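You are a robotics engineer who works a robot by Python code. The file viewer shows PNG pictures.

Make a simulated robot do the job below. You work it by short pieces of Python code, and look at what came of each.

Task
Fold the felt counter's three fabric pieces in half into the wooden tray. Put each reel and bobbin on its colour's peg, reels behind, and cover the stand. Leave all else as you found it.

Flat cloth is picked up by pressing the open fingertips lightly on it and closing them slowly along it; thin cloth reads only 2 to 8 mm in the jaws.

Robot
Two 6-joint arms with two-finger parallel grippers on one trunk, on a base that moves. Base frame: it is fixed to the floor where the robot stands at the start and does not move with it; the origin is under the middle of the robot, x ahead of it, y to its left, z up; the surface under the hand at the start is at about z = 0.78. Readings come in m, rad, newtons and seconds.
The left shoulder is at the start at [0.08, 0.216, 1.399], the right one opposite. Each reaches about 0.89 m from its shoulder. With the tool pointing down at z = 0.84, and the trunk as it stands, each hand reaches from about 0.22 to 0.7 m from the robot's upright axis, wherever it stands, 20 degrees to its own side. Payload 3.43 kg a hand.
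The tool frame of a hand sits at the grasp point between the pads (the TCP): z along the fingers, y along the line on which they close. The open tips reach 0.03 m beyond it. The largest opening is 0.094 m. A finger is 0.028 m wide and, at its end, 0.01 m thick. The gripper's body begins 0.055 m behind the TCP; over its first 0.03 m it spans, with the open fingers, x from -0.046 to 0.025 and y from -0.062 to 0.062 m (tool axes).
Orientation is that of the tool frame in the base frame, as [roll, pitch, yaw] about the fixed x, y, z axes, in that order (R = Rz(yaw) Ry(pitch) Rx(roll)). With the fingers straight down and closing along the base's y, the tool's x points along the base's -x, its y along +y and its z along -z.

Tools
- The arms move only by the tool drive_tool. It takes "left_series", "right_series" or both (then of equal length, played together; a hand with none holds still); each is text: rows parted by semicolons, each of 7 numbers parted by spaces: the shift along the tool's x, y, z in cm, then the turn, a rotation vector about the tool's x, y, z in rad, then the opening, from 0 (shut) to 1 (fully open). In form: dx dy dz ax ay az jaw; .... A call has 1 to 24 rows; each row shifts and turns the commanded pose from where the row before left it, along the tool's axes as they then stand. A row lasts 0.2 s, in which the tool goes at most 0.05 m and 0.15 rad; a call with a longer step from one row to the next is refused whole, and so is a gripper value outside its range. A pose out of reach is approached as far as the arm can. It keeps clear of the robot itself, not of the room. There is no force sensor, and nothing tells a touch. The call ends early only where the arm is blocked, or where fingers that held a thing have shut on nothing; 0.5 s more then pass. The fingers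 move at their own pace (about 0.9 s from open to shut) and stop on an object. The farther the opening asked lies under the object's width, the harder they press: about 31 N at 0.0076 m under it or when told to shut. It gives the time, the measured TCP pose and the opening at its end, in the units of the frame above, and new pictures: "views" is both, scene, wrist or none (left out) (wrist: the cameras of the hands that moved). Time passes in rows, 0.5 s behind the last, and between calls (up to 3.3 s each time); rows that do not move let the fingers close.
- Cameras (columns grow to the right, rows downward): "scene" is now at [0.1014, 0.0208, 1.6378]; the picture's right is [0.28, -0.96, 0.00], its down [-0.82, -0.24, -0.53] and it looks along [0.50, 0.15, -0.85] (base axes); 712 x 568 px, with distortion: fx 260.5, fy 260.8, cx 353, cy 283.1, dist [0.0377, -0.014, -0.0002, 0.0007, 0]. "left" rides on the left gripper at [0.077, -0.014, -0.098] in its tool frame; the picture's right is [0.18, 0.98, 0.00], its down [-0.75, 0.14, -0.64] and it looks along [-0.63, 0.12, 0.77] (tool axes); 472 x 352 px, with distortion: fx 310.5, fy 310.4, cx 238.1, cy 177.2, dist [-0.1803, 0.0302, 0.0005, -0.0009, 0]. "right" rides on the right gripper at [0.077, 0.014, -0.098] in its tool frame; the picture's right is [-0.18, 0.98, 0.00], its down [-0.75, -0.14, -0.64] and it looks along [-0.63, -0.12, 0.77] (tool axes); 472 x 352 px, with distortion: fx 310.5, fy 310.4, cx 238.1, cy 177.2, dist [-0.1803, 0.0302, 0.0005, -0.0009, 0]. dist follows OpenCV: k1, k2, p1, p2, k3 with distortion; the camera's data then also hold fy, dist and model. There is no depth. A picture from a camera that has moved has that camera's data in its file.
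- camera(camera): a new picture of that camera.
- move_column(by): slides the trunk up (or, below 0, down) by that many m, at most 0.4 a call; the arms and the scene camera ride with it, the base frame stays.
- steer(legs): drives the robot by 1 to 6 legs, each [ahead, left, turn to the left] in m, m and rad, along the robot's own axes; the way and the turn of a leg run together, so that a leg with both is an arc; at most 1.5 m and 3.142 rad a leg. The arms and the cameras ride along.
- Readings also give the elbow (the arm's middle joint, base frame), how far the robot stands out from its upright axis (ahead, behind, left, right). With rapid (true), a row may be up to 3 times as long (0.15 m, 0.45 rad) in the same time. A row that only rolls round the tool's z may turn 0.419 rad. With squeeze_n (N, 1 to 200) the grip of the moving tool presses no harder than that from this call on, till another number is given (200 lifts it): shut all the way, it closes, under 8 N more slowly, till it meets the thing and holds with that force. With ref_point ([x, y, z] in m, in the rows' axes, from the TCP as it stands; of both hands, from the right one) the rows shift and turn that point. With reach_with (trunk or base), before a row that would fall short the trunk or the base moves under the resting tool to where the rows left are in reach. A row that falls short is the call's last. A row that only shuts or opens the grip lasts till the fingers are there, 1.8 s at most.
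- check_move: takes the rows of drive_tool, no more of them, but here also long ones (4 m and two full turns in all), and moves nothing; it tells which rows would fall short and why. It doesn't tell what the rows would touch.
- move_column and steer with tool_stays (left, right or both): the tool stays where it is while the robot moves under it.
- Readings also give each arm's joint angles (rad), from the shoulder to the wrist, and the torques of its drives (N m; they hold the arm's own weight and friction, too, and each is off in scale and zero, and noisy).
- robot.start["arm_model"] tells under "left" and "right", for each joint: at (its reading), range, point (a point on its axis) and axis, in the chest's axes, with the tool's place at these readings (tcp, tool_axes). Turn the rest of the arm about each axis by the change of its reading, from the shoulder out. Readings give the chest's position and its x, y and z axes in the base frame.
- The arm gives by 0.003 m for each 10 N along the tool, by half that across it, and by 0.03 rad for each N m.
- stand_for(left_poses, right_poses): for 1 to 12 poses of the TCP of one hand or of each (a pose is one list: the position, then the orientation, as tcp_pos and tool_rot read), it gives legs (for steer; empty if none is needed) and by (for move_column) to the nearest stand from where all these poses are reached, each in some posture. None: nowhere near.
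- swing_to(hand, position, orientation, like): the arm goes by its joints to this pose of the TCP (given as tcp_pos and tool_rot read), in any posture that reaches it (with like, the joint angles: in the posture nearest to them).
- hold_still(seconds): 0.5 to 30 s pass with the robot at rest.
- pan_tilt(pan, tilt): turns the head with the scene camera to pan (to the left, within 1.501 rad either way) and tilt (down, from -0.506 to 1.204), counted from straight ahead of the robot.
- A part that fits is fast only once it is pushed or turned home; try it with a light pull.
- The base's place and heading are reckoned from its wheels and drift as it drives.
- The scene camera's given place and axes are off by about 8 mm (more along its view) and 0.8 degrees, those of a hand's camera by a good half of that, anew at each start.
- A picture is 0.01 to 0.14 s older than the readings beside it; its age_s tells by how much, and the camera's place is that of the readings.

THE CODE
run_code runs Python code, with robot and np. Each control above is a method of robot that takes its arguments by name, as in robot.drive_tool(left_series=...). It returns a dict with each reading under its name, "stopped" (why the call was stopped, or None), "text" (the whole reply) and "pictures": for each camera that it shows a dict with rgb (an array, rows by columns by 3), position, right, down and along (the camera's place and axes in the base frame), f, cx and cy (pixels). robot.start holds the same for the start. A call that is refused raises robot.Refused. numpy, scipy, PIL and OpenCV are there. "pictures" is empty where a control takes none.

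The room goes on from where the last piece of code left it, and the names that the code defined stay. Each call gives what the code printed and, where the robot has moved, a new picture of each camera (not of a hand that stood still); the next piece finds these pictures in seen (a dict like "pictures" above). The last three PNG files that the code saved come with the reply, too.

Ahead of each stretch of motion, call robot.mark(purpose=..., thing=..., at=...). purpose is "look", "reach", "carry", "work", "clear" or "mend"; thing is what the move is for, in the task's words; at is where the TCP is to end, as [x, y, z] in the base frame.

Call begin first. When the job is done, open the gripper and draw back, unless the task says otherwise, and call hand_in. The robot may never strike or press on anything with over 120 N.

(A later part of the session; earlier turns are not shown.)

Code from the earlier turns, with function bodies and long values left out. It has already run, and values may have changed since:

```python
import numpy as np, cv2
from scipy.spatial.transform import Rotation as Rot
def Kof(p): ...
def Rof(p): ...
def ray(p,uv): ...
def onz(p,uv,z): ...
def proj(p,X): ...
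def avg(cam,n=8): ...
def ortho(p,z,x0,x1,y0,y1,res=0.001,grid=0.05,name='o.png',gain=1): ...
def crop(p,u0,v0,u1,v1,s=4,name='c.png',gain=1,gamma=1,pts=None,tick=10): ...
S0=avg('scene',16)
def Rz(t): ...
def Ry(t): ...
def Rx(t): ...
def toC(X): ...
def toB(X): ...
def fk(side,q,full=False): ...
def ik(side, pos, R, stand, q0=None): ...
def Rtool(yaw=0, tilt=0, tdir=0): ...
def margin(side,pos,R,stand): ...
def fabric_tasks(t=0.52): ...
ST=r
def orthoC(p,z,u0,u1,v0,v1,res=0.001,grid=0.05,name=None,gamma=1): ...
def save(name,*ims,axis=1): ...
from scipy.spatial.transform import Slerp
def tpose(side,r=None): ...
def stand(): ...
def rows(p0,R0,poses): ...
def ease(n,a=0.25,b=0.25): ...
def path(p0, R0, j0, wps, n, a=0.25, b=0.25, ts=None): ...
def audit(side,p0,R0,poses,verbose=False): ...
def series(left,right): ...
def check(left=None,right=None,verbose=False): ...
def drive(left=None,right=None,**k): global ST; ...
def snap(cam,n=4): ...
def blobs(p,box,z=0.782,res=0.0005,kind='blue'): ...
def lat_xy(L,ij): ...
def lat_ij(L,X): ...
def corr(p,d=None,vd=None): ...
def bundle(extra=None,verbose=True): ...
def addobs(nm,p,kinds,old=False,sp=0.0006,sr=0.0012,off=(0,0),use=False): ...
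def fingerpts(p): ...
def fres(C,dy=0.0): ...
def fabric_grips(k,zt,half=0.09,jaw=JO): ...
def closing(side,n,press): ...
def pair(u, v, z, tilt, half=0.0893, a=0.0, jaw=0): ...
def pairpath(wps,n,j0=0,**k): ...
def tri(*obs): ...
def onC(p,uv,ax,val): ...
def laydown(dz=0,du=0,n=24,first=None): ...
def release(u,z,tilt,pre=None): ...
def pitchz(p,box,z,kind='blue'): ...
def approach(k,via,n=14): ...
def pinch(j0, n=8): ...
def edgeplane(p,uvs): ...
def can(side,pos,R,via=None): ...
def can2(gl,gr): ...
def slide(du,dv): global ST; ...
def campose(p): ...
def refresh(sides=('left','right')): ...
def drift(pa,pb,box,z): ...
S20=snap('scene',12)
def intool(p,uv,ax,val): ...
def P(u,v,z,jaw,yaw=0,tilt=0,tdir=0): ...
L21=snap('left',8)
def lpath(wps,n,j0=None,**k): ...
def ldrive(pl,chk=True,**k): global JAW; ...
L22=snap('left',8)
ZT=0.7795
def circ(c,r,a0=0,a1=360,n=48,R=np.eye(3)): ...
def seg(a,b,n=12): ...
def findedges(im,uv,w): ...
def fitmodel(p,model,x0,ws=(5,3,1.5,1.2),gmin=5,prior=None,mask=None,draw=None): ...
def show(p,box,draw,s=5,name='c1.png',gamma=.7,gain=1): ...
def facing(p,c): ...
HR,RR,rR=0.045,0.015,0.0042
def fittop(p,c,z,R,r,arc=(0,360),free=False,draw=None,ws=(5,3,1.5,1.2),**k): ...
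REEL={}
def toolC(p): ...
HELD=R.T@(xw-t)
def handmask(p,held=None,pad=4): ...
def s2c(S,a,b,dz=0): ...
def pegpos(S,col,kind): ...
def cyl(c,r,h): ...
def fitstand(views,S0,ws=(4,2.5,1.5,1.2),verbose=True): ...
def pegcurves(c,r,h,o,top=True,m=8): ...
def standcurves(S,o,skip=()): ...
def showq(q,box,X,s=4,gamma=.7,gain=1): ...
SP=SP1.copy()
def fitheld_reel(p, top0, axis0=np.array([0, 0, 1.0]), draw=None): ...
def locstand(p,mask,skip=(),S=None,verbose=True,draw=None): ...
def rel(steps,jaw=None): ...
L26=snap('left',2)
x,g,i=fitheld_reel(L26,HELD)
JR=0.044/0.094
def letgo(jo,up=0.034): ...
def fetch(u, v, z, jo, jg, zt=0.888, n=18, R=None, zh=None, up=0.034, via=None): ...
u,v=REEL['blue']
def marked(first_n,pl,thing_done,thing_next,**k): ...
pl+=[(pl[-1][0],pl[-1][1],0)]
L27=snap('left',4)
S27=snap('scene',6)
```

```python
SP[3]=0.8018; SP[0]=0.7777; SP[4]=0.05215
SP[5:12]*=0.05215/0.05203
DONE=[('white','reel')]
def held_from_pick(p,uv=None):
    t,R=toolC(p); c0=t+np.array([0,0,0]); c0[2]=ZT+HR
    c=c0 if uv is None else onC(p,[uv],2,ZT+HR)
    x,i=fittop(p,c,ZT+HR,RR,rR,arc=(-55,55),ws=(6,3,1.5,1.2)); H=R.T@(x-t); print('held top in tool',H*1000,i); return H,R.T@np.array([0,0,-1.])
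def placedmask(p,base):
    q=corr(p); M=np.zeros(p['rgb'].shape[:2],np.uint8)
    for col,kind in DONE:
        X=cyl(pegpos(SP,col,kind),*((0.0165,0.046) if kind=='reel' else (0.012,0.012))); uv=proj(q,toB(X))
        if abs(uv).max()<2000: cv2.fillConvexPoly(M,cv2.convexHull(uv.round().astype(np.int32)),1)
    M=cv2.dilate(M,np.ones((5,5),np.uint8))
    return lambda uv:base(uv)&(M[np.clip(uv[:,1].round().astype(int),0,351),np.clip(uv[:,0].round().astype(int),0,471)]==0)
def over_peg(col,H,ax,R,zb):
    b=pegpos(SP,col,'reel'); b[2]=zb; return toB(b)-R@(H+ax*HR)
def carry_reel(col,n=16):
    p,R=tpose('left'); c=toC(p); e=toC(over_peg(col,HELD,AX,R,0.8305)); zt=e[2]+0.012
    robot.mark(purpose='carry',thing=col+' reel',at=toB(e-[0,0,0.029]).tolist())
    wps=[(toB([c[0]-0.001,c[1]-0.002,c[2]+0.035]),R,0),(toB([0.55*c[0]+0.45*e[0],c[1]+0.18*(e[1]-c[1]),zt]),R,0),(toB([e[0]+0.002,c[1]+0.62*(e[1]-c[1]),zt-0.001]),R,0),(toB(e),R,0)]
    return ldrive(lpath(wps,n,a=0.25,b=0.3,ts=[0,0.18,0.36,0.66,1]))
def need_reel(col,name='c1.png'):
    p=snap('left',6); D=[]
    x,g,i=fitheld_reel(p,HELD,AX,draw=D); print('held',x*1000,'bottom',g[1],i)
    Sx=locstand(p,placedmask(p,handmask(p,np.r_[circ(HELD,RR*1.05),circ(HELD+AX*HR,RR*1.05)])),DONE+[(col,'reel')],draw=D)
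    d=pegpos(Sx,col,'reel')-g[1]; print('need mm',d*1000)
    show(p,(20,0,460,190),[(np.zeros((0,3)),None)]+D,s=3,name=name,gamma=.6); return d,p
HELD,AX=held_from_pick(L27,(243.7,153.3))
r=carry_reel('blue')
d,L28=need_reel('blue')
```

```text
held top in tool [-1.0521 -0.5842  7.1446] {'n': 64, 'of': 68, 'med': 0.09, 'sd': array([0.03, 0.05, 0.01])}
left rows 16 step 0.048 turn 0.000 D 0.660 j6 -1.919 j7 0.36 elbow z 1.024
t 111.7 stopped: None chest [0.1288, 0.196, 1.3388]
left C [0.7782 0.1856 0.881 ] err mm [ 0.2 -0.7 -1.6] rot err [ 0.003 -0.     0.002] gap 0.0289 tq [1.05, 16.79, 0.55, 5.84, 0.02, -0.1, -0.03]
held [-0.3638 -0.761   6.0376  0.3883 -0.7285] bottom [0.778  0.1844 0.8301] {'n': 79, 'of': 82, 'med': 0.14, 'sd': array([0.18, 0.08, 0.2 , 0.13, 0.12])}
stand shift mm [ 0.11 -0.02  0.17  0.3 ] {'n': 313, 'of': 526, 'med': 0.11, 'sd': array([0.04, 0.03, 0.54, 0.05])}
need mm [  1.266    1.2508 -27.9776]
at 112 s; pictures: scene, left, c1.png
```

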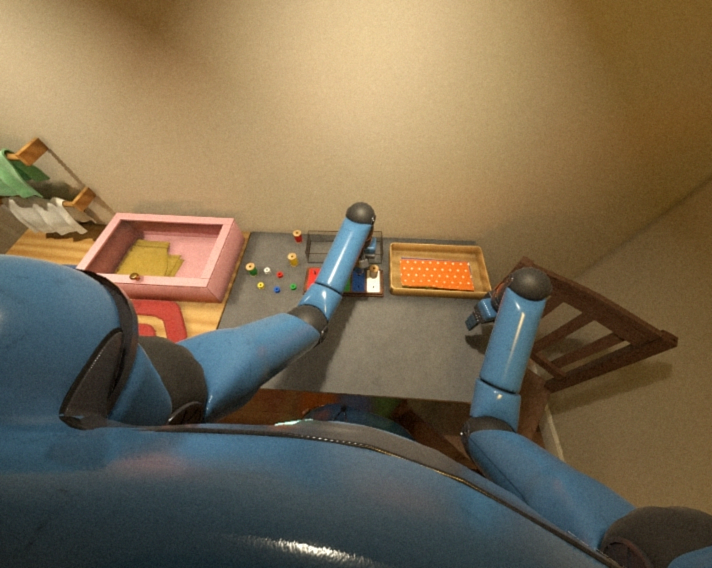

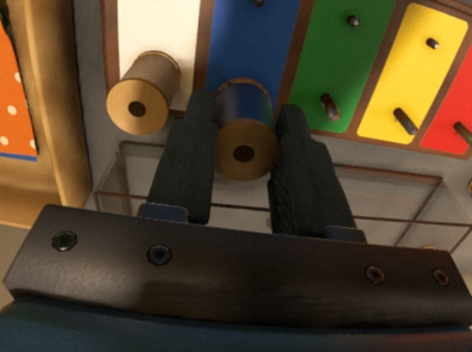

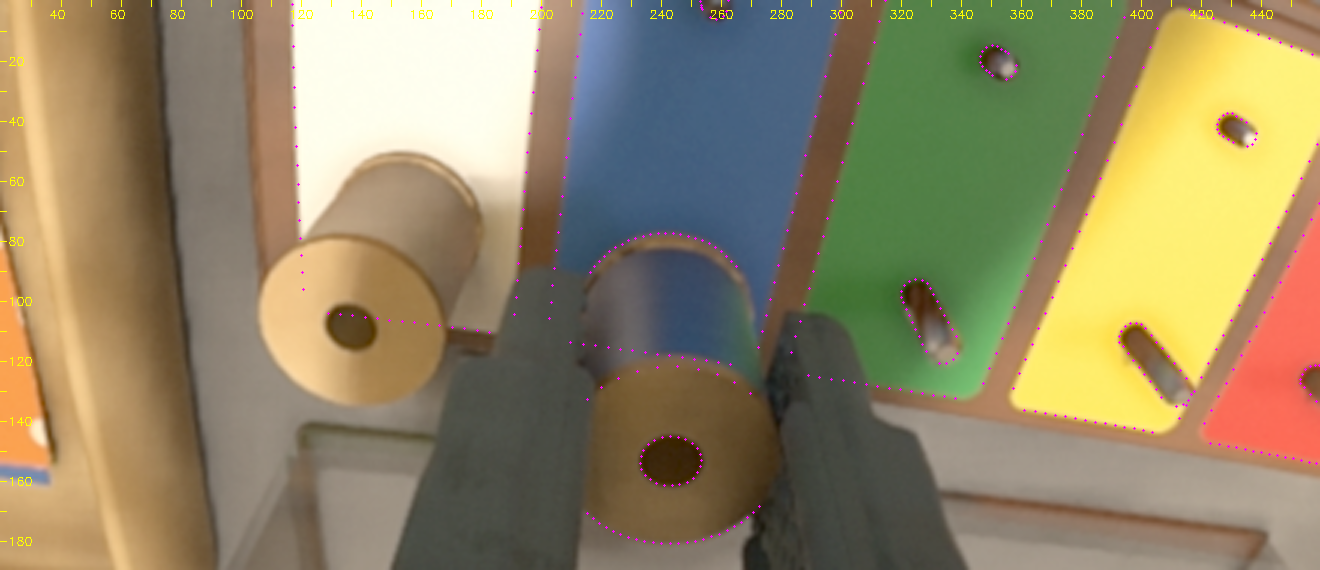

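```python
def fitheld_reel(p,top0,axis0=np.array([0,0,1.]),draw=None):
    t,R=toolC(p); o=toC(corr(p)['position'])
    def geo(x):
        ax=axis0+np.r_[x[2:4],0]/HR; ax=ax/np.linalg.norm(ax); top=t+R@np.r_[x[:2],top0[2]]; w=-(R@ax)
        e1=o-top; e1-=w*(e1@w); e1/=np.linalg.norm(e1); return top,top-w*HR,np.c_[e1,np.cross(w,e1),w]
    def m(x):
        top,bot,B=geo(x)
        return [circ(top,RR,125,235,24,B),circ(top,rR,n=24,R=B),circ(bot+B[:,2]*0.002,RR,-55,55,24,B)]
    x,i=fitmodel(p,m,np.r_[top0[:2],0,0],ws=(4,2,1.2,1.0),gmin=3,prior=lambda x:x[2:4]/0.002,draw=draw)
    return x,geo(x),i
x,g,i=fitheld_reel(L28,HELD,AX); t,R=toolC(L28); print(x*1000,g[1],t+R@(HELD+AX*HR))
def insert(d,depth_check=0.009,extra=0.0003):
    du,dv,dz=d
    r=ldrive(rel([(du*.7,dv*.7,-0.0005),(du,dv,-0.002),(du,dv,-0.005),(du,dv,-depth_check)]),chk=False)
    return r
z0=tpose('left')[0][2]; d=np.array([0.0008,0.0010,-0.0273])
r=insert(d)
L29=snap('left',3); x,g,i=fitheld_reel(L29,HELD,AX); print(x*1000)
ok=r['stopped'] is None and abs(tpose('left')[0][2]-(z0-0.009))<0.0018 and abs(x[0]-HELD[0])<0.001
print(ok)
if ok:
    dz=0.8536-tpose('left')[0][2]
    r=ldrive(rel([(0,0,dz*f) for f in(0.25,0.6,0.87,1)]),chk=False)
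```

```text
[-1.4319 -0.4948  1.1454 -0.958 ] [0.7783 0.1844 0.829 ] [0.7791 0.1853 0.829 ]
t 113.0 stopped: None chest [0.1289, 0.196, 1.3388]
left C [0.7796 0.1865 0.8712] err mm [ 0.6 -0.1 -0.8] rot err [0. 0. 0.] gap 0.0289 tq [1.02, 17.53, 0.44, 5.35, 0.0, 0.0, 0.01]
[-1.0778 -0.4336 -1.1768 -2.0612]
True
t 114.1 stopped: None chest [0.1288, 0.196, 1.3388]
left C [0.7794 0.1864 0.8536] err mm [-0.2 -0.1  0. ] rot err [0. 0. 0.] gap 0.0289 tq [0.51, 17.31, 0.5, 5.68, -0.07, -0.04, 0.02]
at 114 s; pictures: scene, left
```

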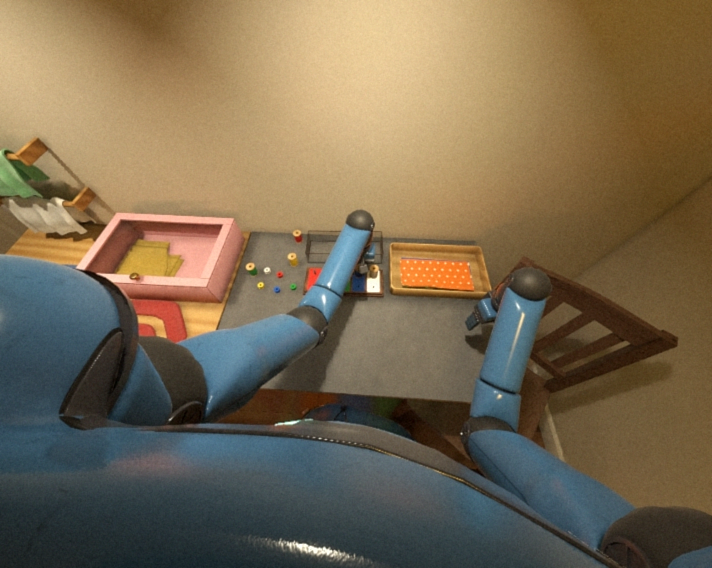

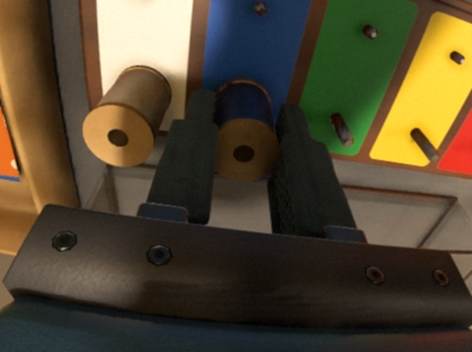

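```python
JR=0.043/0.094
def release_fetch(done,nxt,u,v,z,jo,jg,n=20,close=True,**k):
    p,R=tpose('left')
    robot.mark(purpose='clear',thing=done,at=(p+[0,0,0.034]).tolist())
    ldrive([(p,R,jo)],chk=False)
    pl=fetch(u,v,z,jo,jg,n=n,**k)[1:]
    if close: pl+=[(pl[-1][0],pl[-1][1],0)]
    robot.mark(purpose='reach',thing=nxt,at=pl[-1][0].tolist())
    return ldrive(pl)
def need_reel(col,name='c1.png'):
    p=snap('left',6); D=[]; t,R=toolC(p)
    top=t+R@HELD; x,i=fittop(p,top,top[2],RR,rR,arc=(-55,55),ws=(4,2,1.2),draw=D); print('slip in hand mm',(x-top)*1000,i['med'])
    bot=x+R@AX*HR
    Sx=locstand(p,placedmask(p,handmask(p,np.r_[circ(HELD,RR*1.05),circ(HELD+AX*HR,RR*1.05)])),DONE+[(col,'reel')],draw=D)
    d=pegpos(Sx,col,'reel')-bot; print('need mm',d*1000)
    show(p,(20,0,460,190),D,s=3,name=name,gamma=.6); return d,p
u,v=REEL['green']
r=release_fetch('blue reel','green reel',u,v+0.0005,0.8315,JR,JR,zt=0.893,n=21)
DONE.append(('blue','reel'))
L30=snap('left',4)
if r['stopped'] is None and 0.026<r['left_finger_gap']<0.032:
    HELD,AX=held_from_pick(L30)
    r=carry_reel('green',15)
    d,L31=need_reel('green')
crop(L30,130,0,360,200,s=3,name='c2.png',gamma=.6);
```

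```text
t 114.9 stopped: None chest [0.1288, 0.196, 1.3388]
left C [0.7797 0.1863 0.8544] err mm [ 0.3 -0.1  0.8] rot err [0. 0. 0.] gap 0.0425 tq [0.29, 17.26, 0.44, 5.66, -0.08, -0.07, 0.03]
left rows 22 step 0.043 turn 0.000 D 0.614 j6 -1.921 j7 0.40 elbow z 1.023
t 121.1 stopped: None chest [0.1288, 0.1961, 1.3388]
left C [0.7783 0.5717 0.8309] err mm [ 0.3  0.2 -0.6] rot err [0.    0.002 0.   ] gap 0.0 tq [0.68, 17.93, 0.5, 5.17, -0.09, -0.01, 0.05]
at 121 s; pictures: scene, left, c2.png
```

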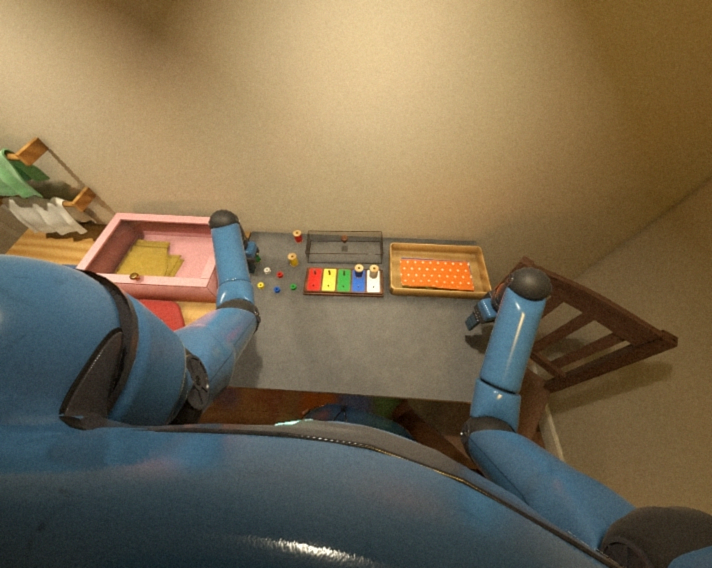

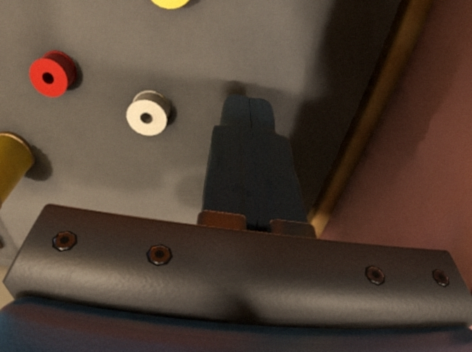

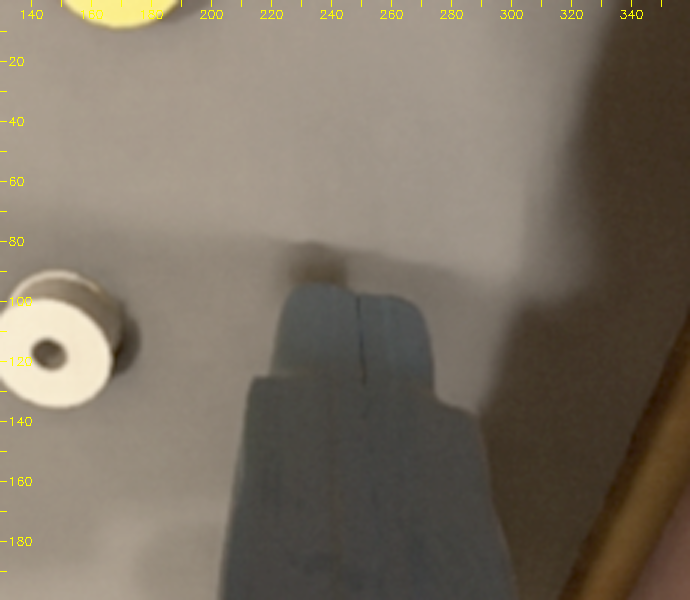

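```python
S30=snap('scene',16); L30=snap('left',6)
crop(S30,230,222,330,302,s=12,name='c1.png',tick=5,gamma=.7)
crop(L30,0,0,472,260,s=3,name='c2.png',gamma=.5)
print(ST['text'])
# the path that was driven
p0=toB([0.7797,0.1863,0.8544]); 
c=toC(p0); zt=0.893; u,v=REEL['green']; R=Rtool()
wps=[(p0+[0,0,0.034],R,JR)]+[(toB([c[0]+(u-c[0])*f,c[1]+(v-c[1])*f,zt]),R,JR) for f in(0.2,0.8)]+[(toB([u,v,0.8655]),R,JR),(toB([u,v,0.8315]),R,JR)]
for q in path(p0,R,JR,wps,21,a=0.12,b=0.15,ts=[0,0.17,0.31,0.62,0.78,1]): print(toC(q[0]))
```

```text
time_s: 121.1
left_tcp_pos: [0.671, 0.6945, 0.8309]
left_tool_rot: [-3.142, -0.002, -2.972]
left_finger_gap: 0.0
left_joint angles: [0.628, 0.527, 0.0, 1.133, -0.002, -1.662, -0.401]
left_joint torques: [0.68, 17.93, 0.5, 5.17, -0.09, -0.01, 0.05]
left_elbow: [0.402, 0.522, 1.044]
right_tcp_pos: [0.6057, -0.0736, 0.9048]
right_tool_rot: [-3.112, 0.051, -2.724]
right_finger_gap: 0.0679
right_joint angles: [0.061, 0.188, 0.0, 1.881, 0.002, -2.012, -0.536]
right_joint torques: [0.52, 14.08, -0.15, 3.72, 0.14, 0.03, -0.04]
right_elbow: [0.299, -0.037, 0.99]
left joints allow a turn about the tool's z of: [2.618, -3.316]
trunk travel left (down, up): [-0.67, 0.17]
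robot x, y, heading: [0.1268, 0.1934, -0.059]
stands out: [0.57, 0.41, 0.58, 0.35]
chest position: [0.1288, 0.1961, 1.3388]
chest axes: [[0.9982, -0.0596, -0.0002], [0.0596, 0.9982, -0.0001], [0.0002, 0.0, 1.0]]
head pan, tilt: [0.283, 1.018]
[0.7797 0.1863 0.8597]
[0.7797 0.1863 0.8701]
[0.7797 0.1863 0.8814]
[0.7797 0.1863 0.888 ]
[0.7796 0.1993 0.8907]
[0.7795 0.2342 0.8925]
[0.7793 0.2703 0.893 ]
[0.7792 0.3076 0.893 ]
[0.779  0.3492 0.893 ]
[0.7788 0.3923 0.893 ]
[0.7786 0.4342 0.893 ]
[0.7785 0.4722 0.893 ]
[0.7783 0.5045 0.8924]
[0.7782 0.5381 0.8846]
[0.7781 0.5643 0.8728]
[0.7781 0.571  0.863 ]
[0.7781 0.571  0.8545]
[0.7781 0.571  0.8463]
[0.7781 0.571  0.8387]
[0.7781 0.571  0.8339]
[0.7781 0.571  0.8315]
at 121 s; pictures: c1.png, c2.png
```

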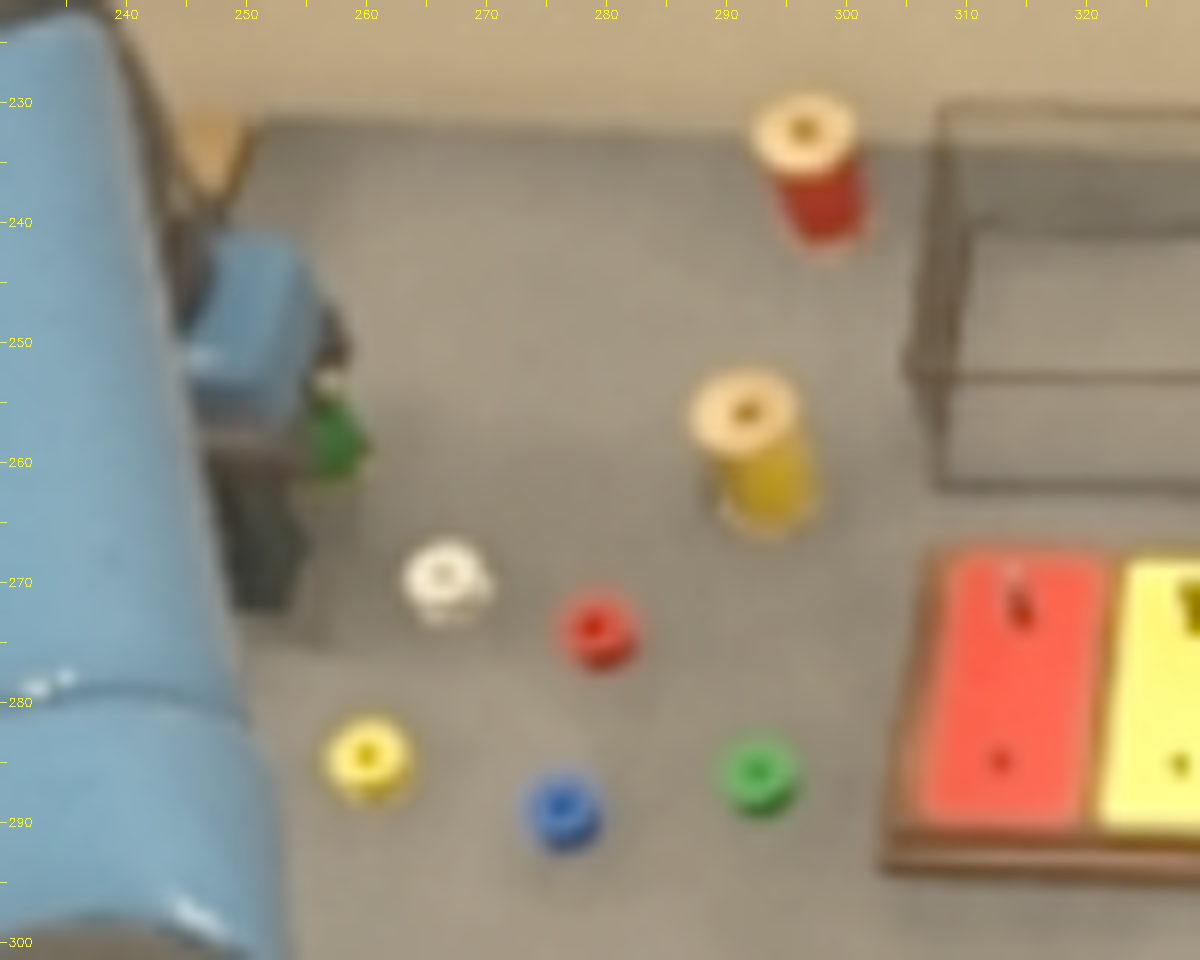

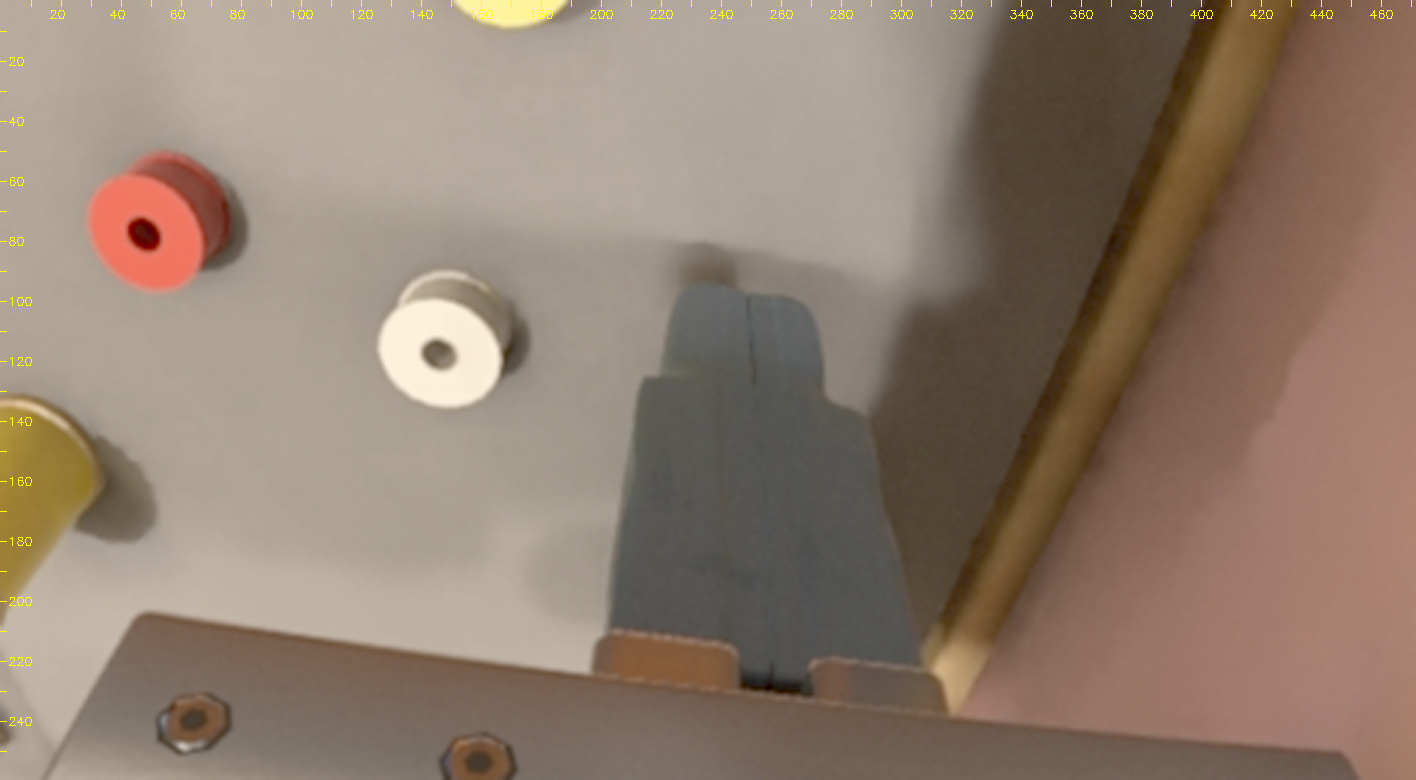

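```python
print(onC(S30,[(257,262.3)],2,ZT),onC(L27,[(283,-4)],2,ZT+HR))
robot.mark(purpose='mend',thing='green reel',at=toB([0.838,0.570,0.8315]).tolist())
JAW=0
r=ldrive(lpath([P(0.782,0.571,0.858,0.3),P(0.815,0.570,0.872,JR)],7,a=0.25,b=0.35))
L31=snap('left',6); S31=snap('scene',6)
crop(L31,0,0,472,260,s=3,name='c2.png',gamma=.6);
```

```text
[0.8259 0.5718 0.7795] [0.777  0.5711 0.8245]
left rows 7 step 0.013 turn 0.001 D 0.625 j6 -1.743 j7 0.40 elbow z 1.045
t 123.0 stopped: None chest [0.1288, 0.1961, 1.3388]
left C [0.8147 0.5698 0.872 ] err mm [-0.3 -0.2 -0. ] rot err [0.002 0.    0.   ] gap 0.0417 tq [0.19, 18.96, 0.02, 5.52, -0.03, 0.0, 0.07]
at 123 s; pictures: scene, left, c2.png
```

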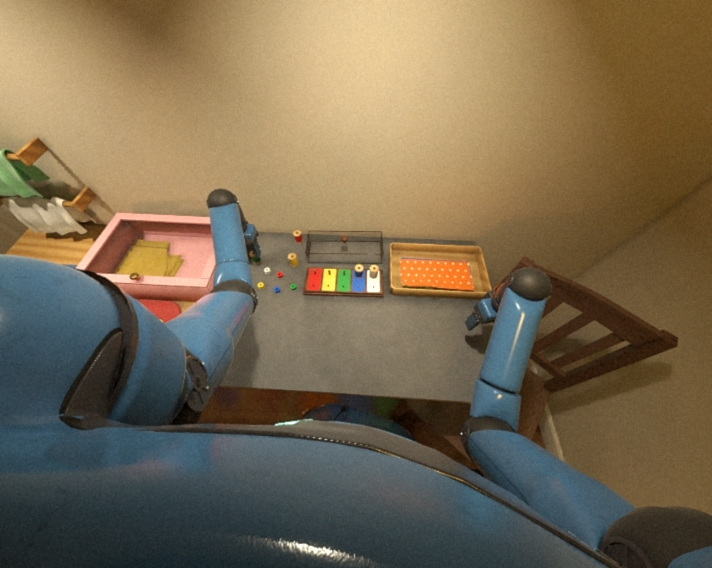

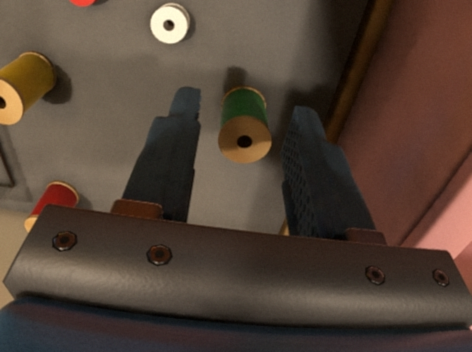

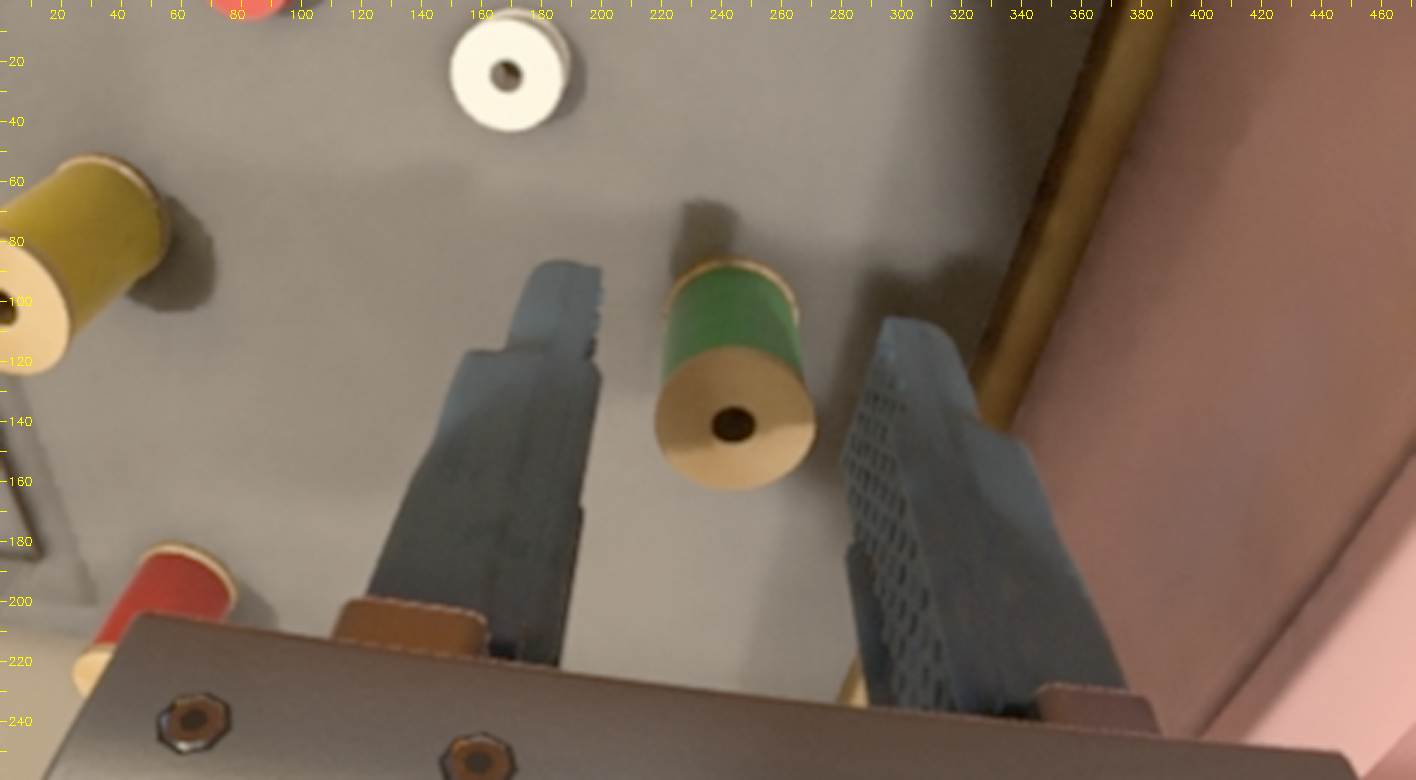

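```python
c=onC(L31,[(244,141)],2,ZT+HR); x,i=fittop(L31,c,ZT+HR,RR,rR); print(x,i); u,v=x[:2]
pl=lpath([P(u,v+0.0005,0.862,JR),P(u,v+0.0005,0.8315,JR)],8,a=0.2,b=0.35,ts=[0,0.45,1]); pl+=[(pl[-1][0],pl[-1][1],0)]
r=ldrive(pl)
L32=snap('left',4)
if r['stopped'] is None and 0.026<r['left_finger_gap']<0.032:
    HELD,AX=held_from_pick(L32)
    r=carry_reel('green',15)
    d,L33=need_reel('green')
```

```text
[0.8355 0.5745 0.8245] {'n': 60, 'of': 68, 'med': 0.09, 'sd': array([0.04, 0.04, 0.01])}
left rows 9 step 0.010 turn 0.001 D 0.662 j6 -1.686 j7 0.37 elbow z 1.076
t 126.0 stopped: None chest [0.1288, 0.1961, 1.3388]
left C [0.836  0.5746 0.8314] err mm [ 0.5 -0.4 -0.1] rot err [0.002 0.    0.   ] gap 0.0289 tq [0.54, 20.38, 0.58, 5.05, -0.06, -0.03, 0.03]
held top in tool [-0.0854 -0.6832  6.8457] {'n': 64, 'of': 68, 'med': 0.09, 'sd': array([0.03, 0.05, 0.01])}
left rows 15 step 0.045 turn 0.000 D 0.660 j6 -1.921 j7 0.37 elbow z 1.024
t 129.5 stopped: None chest [0.1289, 0.1961, 1.3388]
left C [0.7766 0.2393 0.8836] err mm [-1.   0.9  1.3] rot err [-0.005 -0.003 -0.   ] gap 0.0289 tq [0.33, 16.85, 0.46, 5.96, -0.03, -0.09, 0.04]
slip in hand mm [ 0.1457 -0.0977  0.0003] 0.17
stand shift mm [ 0.18 -0.19  0.79  0.67] {'n': 280, 'of': 499, 'med': 0.13, 'sd': array([0.05, 0.02, 0.46, 0.05])}
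need mm [  1.2329  -0.8426 -29.2935]
at 130 s; pictures: scene, left, c1.png
```

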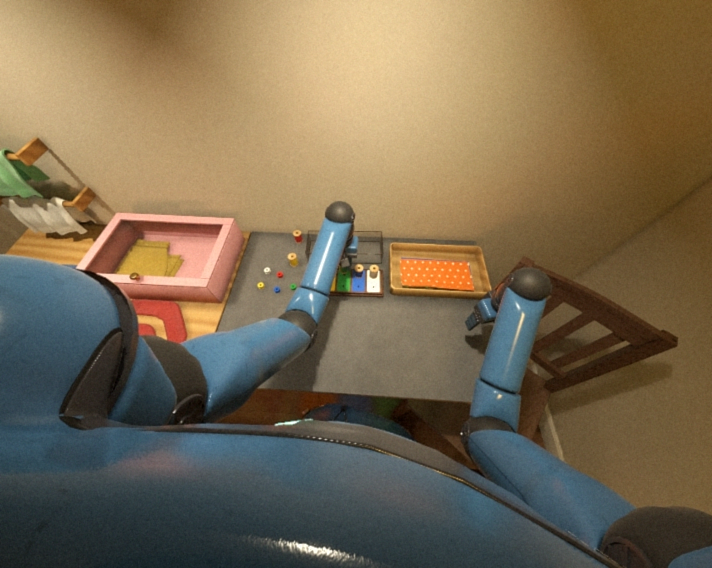

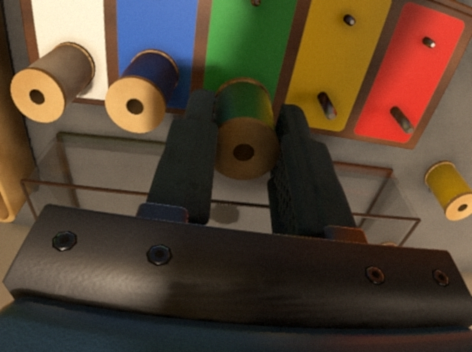

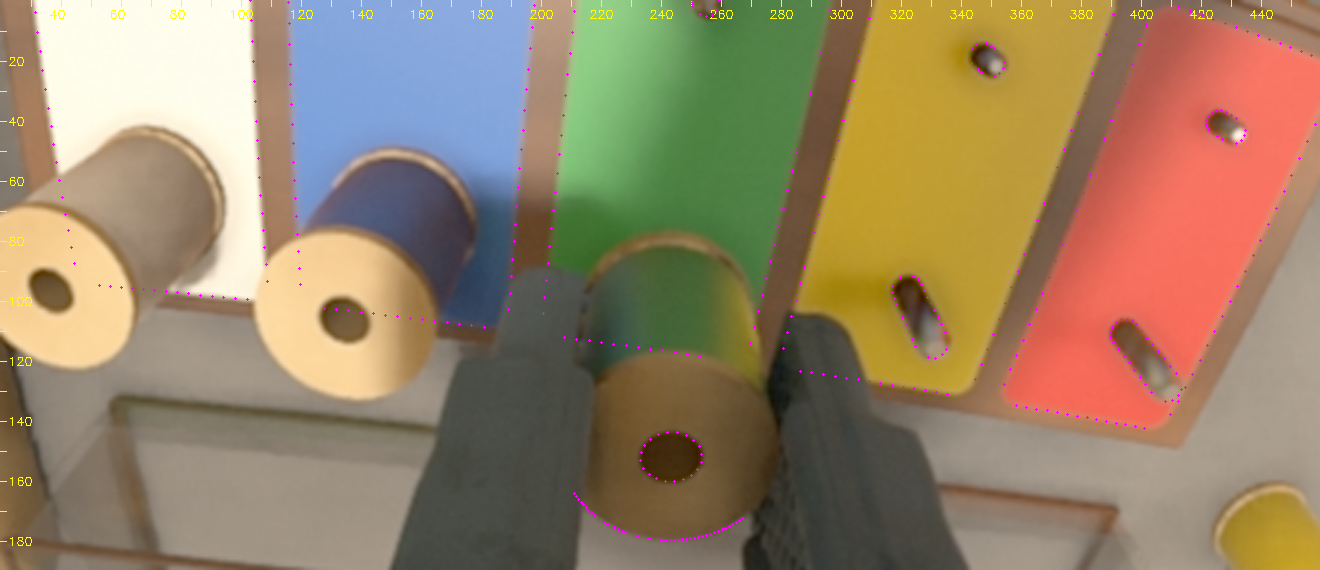

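```python
def seat_reel(d):
    z0=tpose('left')[0][2]; zs=z0+d[2]
    r=insert(d,0.010)
    p=snap('left',2); t,R=toolC(p); top=t+R@HELD; x,i=fittop(p,top,top[2],RR,rR,arc=(-55,55),ws=(4,2,1.2)); print('slip',(x-top)*1000)
    ok=r['stopped'] is None and abs(tpose('left')[0][2]-(z0-0.010))<0.0018 and np.linalg.norm(x-top)<0.001
    if ok:
        dz=zs-0.0005-tpose('left')[0][2]
        r=ldrive(rel([(0,0,dz*f) for f in(0.25,0.6,0.87,1)]),chk=False); ok=r['stopped'] is None
    print('seated',ok); return ok
def release_hover(done,nxt,goal,zgrip,jo,n=14,zt=0.893,up=0.034):
    p,R0=tpose('left'); c=toC(p); g=toC(goal[0])
    robot.mark(purpose='clear',thing=done,at=(p+[0,0,up]).tolist())
    ldrive([(p,R0,jo)],chk=False)
    Rm=Slerp([0,1],Rot.from_matrix([R0,goal[1]]))([0.15,0.75]).as_matrix()
    wps=[(p+[0,0,up],R0,jo)]+[(toB([c[0]+(g[0]-c[0])*f,c[1]+(g[1]-c[1])*f,zt]),Rk,goal[2]) for f,Rk in((0.2,Rm[0]),(0.75,Rm[1]))]+[goal]
    robot.mark(purpose='reach',thing=nxt,at=toB([g[0],g[1],zgrip]).tolist())
    return ldrive(path(p,R0,jo,wps,n,a=0.15,b=0.25,ts=[0,0.22,0.40,0.74,1]))
if seat_reel(d):
    u,v=REEL['yellow']
    r=release_hover('green reel','yellow reel',P(u,v+0.0005,0.866,JR),0.8315,JR,n=14)
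    DONE.append(('green','reel'))
    L34=snap('left',4); D=[]
    x,i=fittop(L34,[u,v],ZT+HR,RR,rR,draw=D); print(x,i)
    show(L34,(0,0,472,250),D,s=3,gamma=.6)
```

```text
t 130.7 stopped: None chest [0.1289, 0.196, 1.3388]
left C [0.7777 0.2381 0.8738] err mm [-0.1 -0.4  0.2] rot err [0. 0. 0.] gap 0.0289 tq [0.19, 15.76, 0.39, 5.6, -0.06, -0.02, 0.03]
slip [ 0.112  -0.1629  0.0002]
t 131.8 stopped: None chest [0.1287, 0.1961, 1.3388]
left C [0.7784 0.238  0.8536] err mm [ 0.7 -0.1 -0.2] rot err [0. 0. 0.] gap 0.0289 tq [0.42, 16.48, 0.49, 5.79, -0.05, 0.03, 0.04]
seated True
t 132.6 stopped: None chest [0.1289, 0.196, 1.3388]
left C [0.7782 0.2379 0.8541] err mm [-0.1 -0.1  0.5] rot err [0. 0. 0.] gap 0.0429 tq [0.66, 16.32, 0.52, 5.51, -0.04, -0.05, 0.02]
left rows 14 step 0.030 turn 0.001 D 0.611 j6 -1.891 j7 0.25 elbow z 1.028
t 135.9 stopped: None chest [0.1288, 0.1961, 1.3388]
left C [0.8315 0.4327 0.8662] err mm [-0.1  0.3  0.2] rot err [0.002 0.    0.   ] gap 0.0429 tq [0.46, 18.1, 0.21, 5.32, -0.17, -0.02, 0.06]
[0.8313 0.432  0.8245] {'n': 68, 'of': 68, 'med': 0.08, 'sd': array([0.03, 0.04, 0.01])}
at 136 s; pictures: scene, left, c1.png
```

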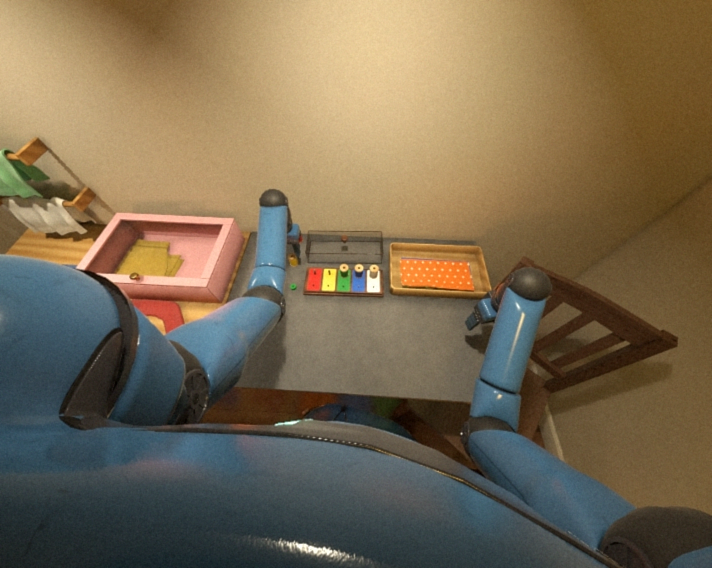

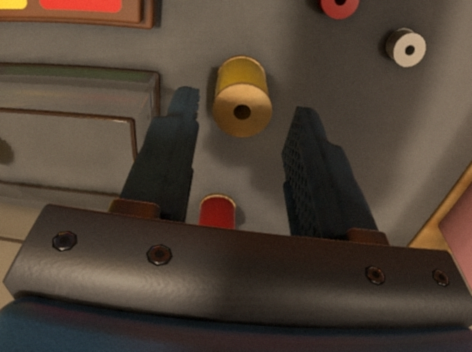

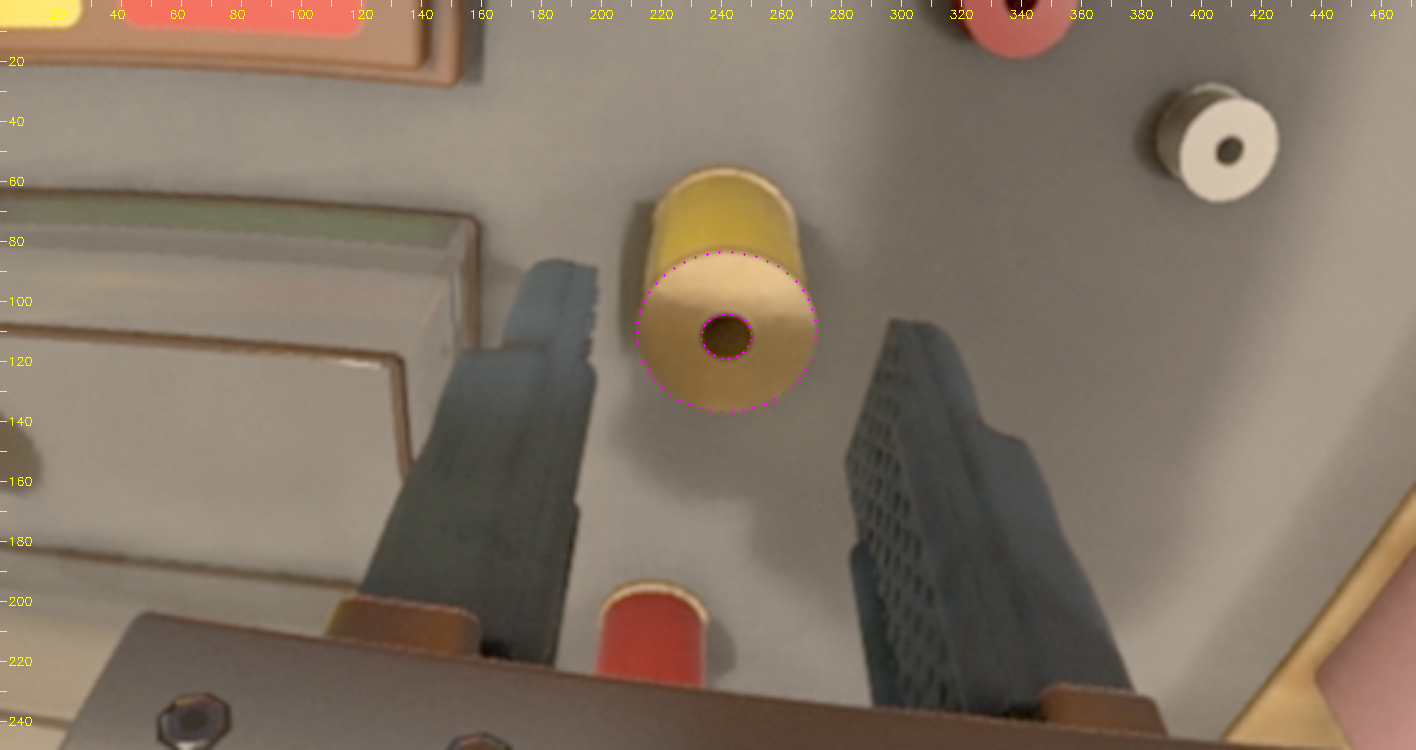

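```python
def grip(goal,n=5):
    pl=lpath([goal],n,a=0.25,b=0.5); pl+=[(pl[-1][0],pl[-1][1],0)]; return ldrive(pl)
r=grip(P(x[0],x[1]+0.0005,0.8315,JR))
L35=snap('left',4)
if r['stopped'] is None and 0.026<r['left_finger_gap']<0.032:
    HELD,AX=held_from_pick(L35)
    p,R=tpose('left'); c=toC(p); e=toC(over_peg('yellow',HELD,AX,R,0.8305))
    robot.mark(purpose='carry',thing='yellow reel',at=toB(e-[0,0,0.029]).tolist())
    r=ldrive(lpath([(toB(c+[-0.003,0,0.035]),R,0),(toB([0.80,0.405,e[2]+0.011]),R,0),(toB([e[0]+0.003,0.345,e[2]+0.010]),R,0),(toB(e),R,0)],12,a=0.25,b=0.3,ts=[0,0.22,0.46,0.72,1]))
    d,L36=need_reel('yellow')
```

```text
left rows 6 step 0.010 turn 0.000 D 0.627 j6 -1.716 j7 0.13 elbow z 1.056
t 138.5 stopped: None chest [0.1286, 0.196, 1.3388]
left C [0.8312 0.4319 0.8313] err mm [-0.  -0.6 -0.2] rot err [0.004 0.002 0.   ] gap 0.0289 tq [0.39, 18.33, 0.25, 5.05, -0.05, -0.05, 0.02]
held top in tool [-0.5938 -0.7128  6.8833] {'n': 64, 'of': 68, 'med': 0.11, 'sd': array([0.03, 0.05, 0.01])}
left rows 12 step 0.027 turn 0.000 D 0.625 j6 -1.921 j7 0.15 elbow z 1.023
t 141.3 stopped: None chest [0.129, 0.196, 1.3388]
left C [0.776  0.2911 0.883 ] err mm [0.4 0.5 0.6] rot err [-0. -0. -0.] gap 0.0289 tq [-0.22, 15.69, 0.53, 5.3, 0.04, 0.03, 0.04]
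slip in hand mm [0.0291 0.0607 0.    ] 0.13
stand shift mm [ 0.32 -0.4   1.7   0.2 ] {'n': 172, 'of': 472, 'med': 0.16, 'sd': array([0.08, 0.03, 0.74, 0.06])}
need mm [  0.2642  -1.1574 -29.1166]
at 141 s; pictures: scene, left, c1.png
```

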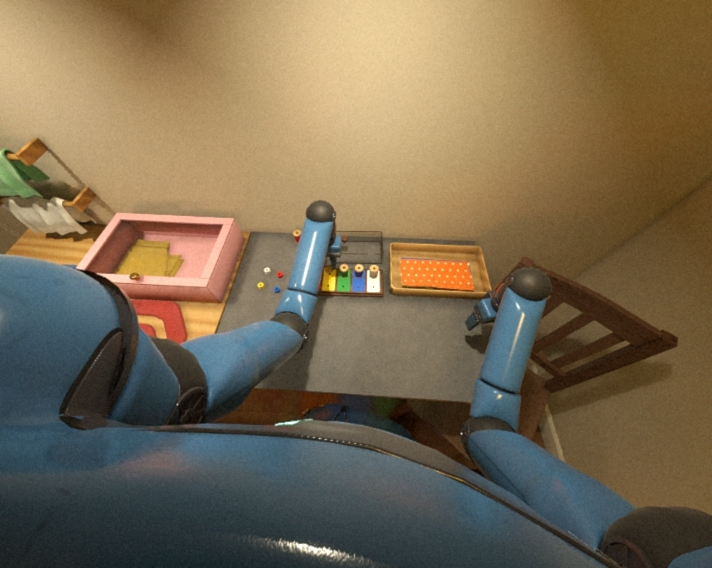

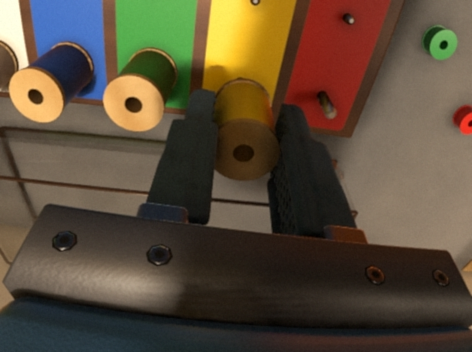

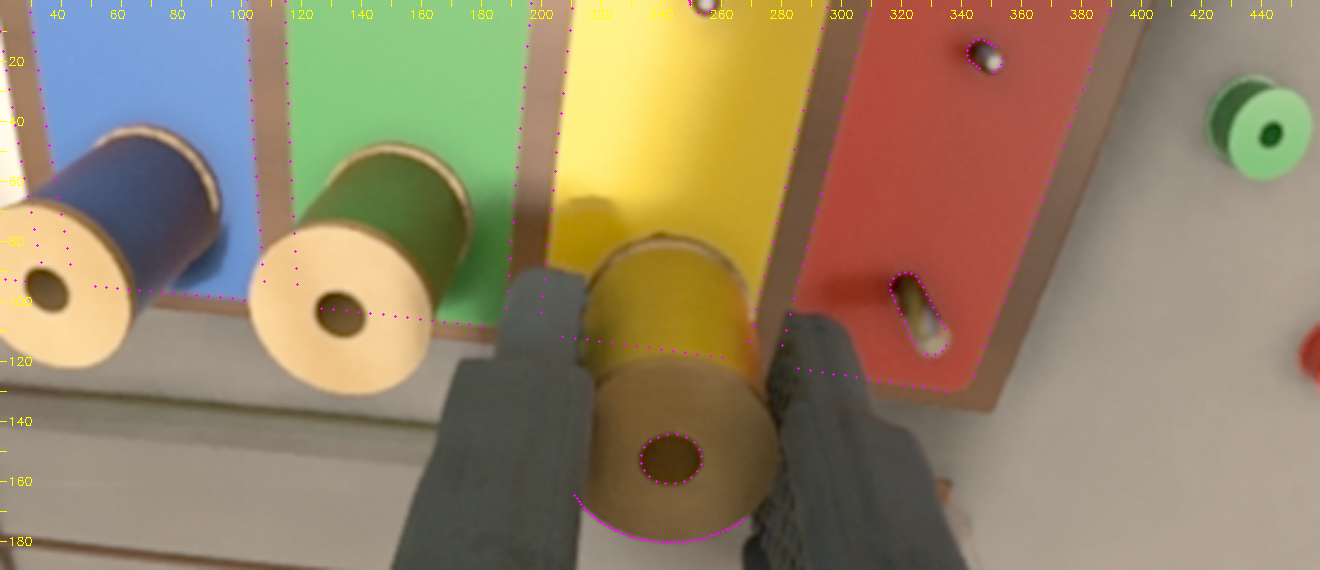

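```python
TR=0.4; JR2=0.041/0.094
def redpose(u,v,dz=0):
    R=Rtool(0,TR); return (toB([u,v+0.0005,0.812+dz])-0.018*R[:,2],R,JR2)
if seat_reel(d):
    u,v=REEL['red']
    r=release_hover('yellow reel','red reel',redpose(u-0.012,v,0.042),0.829,JR,n=14,zt=0.897)
    DONE.append(('yellow','reel'))
    L37=snap('left',6); D=[]
    x,i=fittop(L37,[u,v],ZT+HR,RR,rR,draw=D); print(x,i,fittop(L37,[u,v],ZT+HR,RR,rR,free=True)[0])
    show(L37,(0,0,472,250),D,s=3,gamma=.6)
```

```text
t 142.5 stopped: None chest [0.1288, 0.196, 1.3388]
left C [0.7762 0.2899 0.8726] err mm [-0.2  0.  -0.4] rot err [-0.002 -0.     0.   ] gap 0.0289 tq [0.61, 15.98, 0.57, 5.8, -0.06, -0.04, 0.02]
slip [0.013  0.0152 0.    ]
t 143.8 stopped: None chest [0.1288, 0.196, 1.3388]
left C [0.7759 0.2897 0.8538] err mm [-0.2 -0.3  0.4] rot err [0. 0. 0.] gap 0.0289 tq [0.91, 16.08, 0.37, 5.37, -0.07, -0.01, -0.01]
seated True
t 144.3 stopped: None chest [0.1288, 0.196, 1.3388]
left C [0.7762 0.2896 0.8535] err mm [ 0.3 -0.1 -0.3] rot err [0. 0. 0.] gap 0.0425 tq [0.52, 15.88, 0.53, 5.67, -0.06, -0.11, 0.04]
left rows 14 step 0.031 turn 0.059 D 0.628 j6 -1.899 j7 0.15 elbow z 1.022
t 147.5 stopped: None chest [0.1288, 0.1961, 1.3388]
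left C [0.9238 0.4333 0.8707] err mm [-0.4  0.7  0.1] rot err [ 0.001 -0.003 -0.005] gap 0.0425 tq [0.92, 19.01, 0.49, 5.86, 0.02, 0.33, 0.01]
[0.944  0.4337 0.8245] {'n': 60, 'of': 68, 'med': 0.14, 'sd': array([0.06, 0.05, 0.01])} [0.9446 0.4338 0.824 ]
at 147 s; pictures: scene, left, c1.png
```

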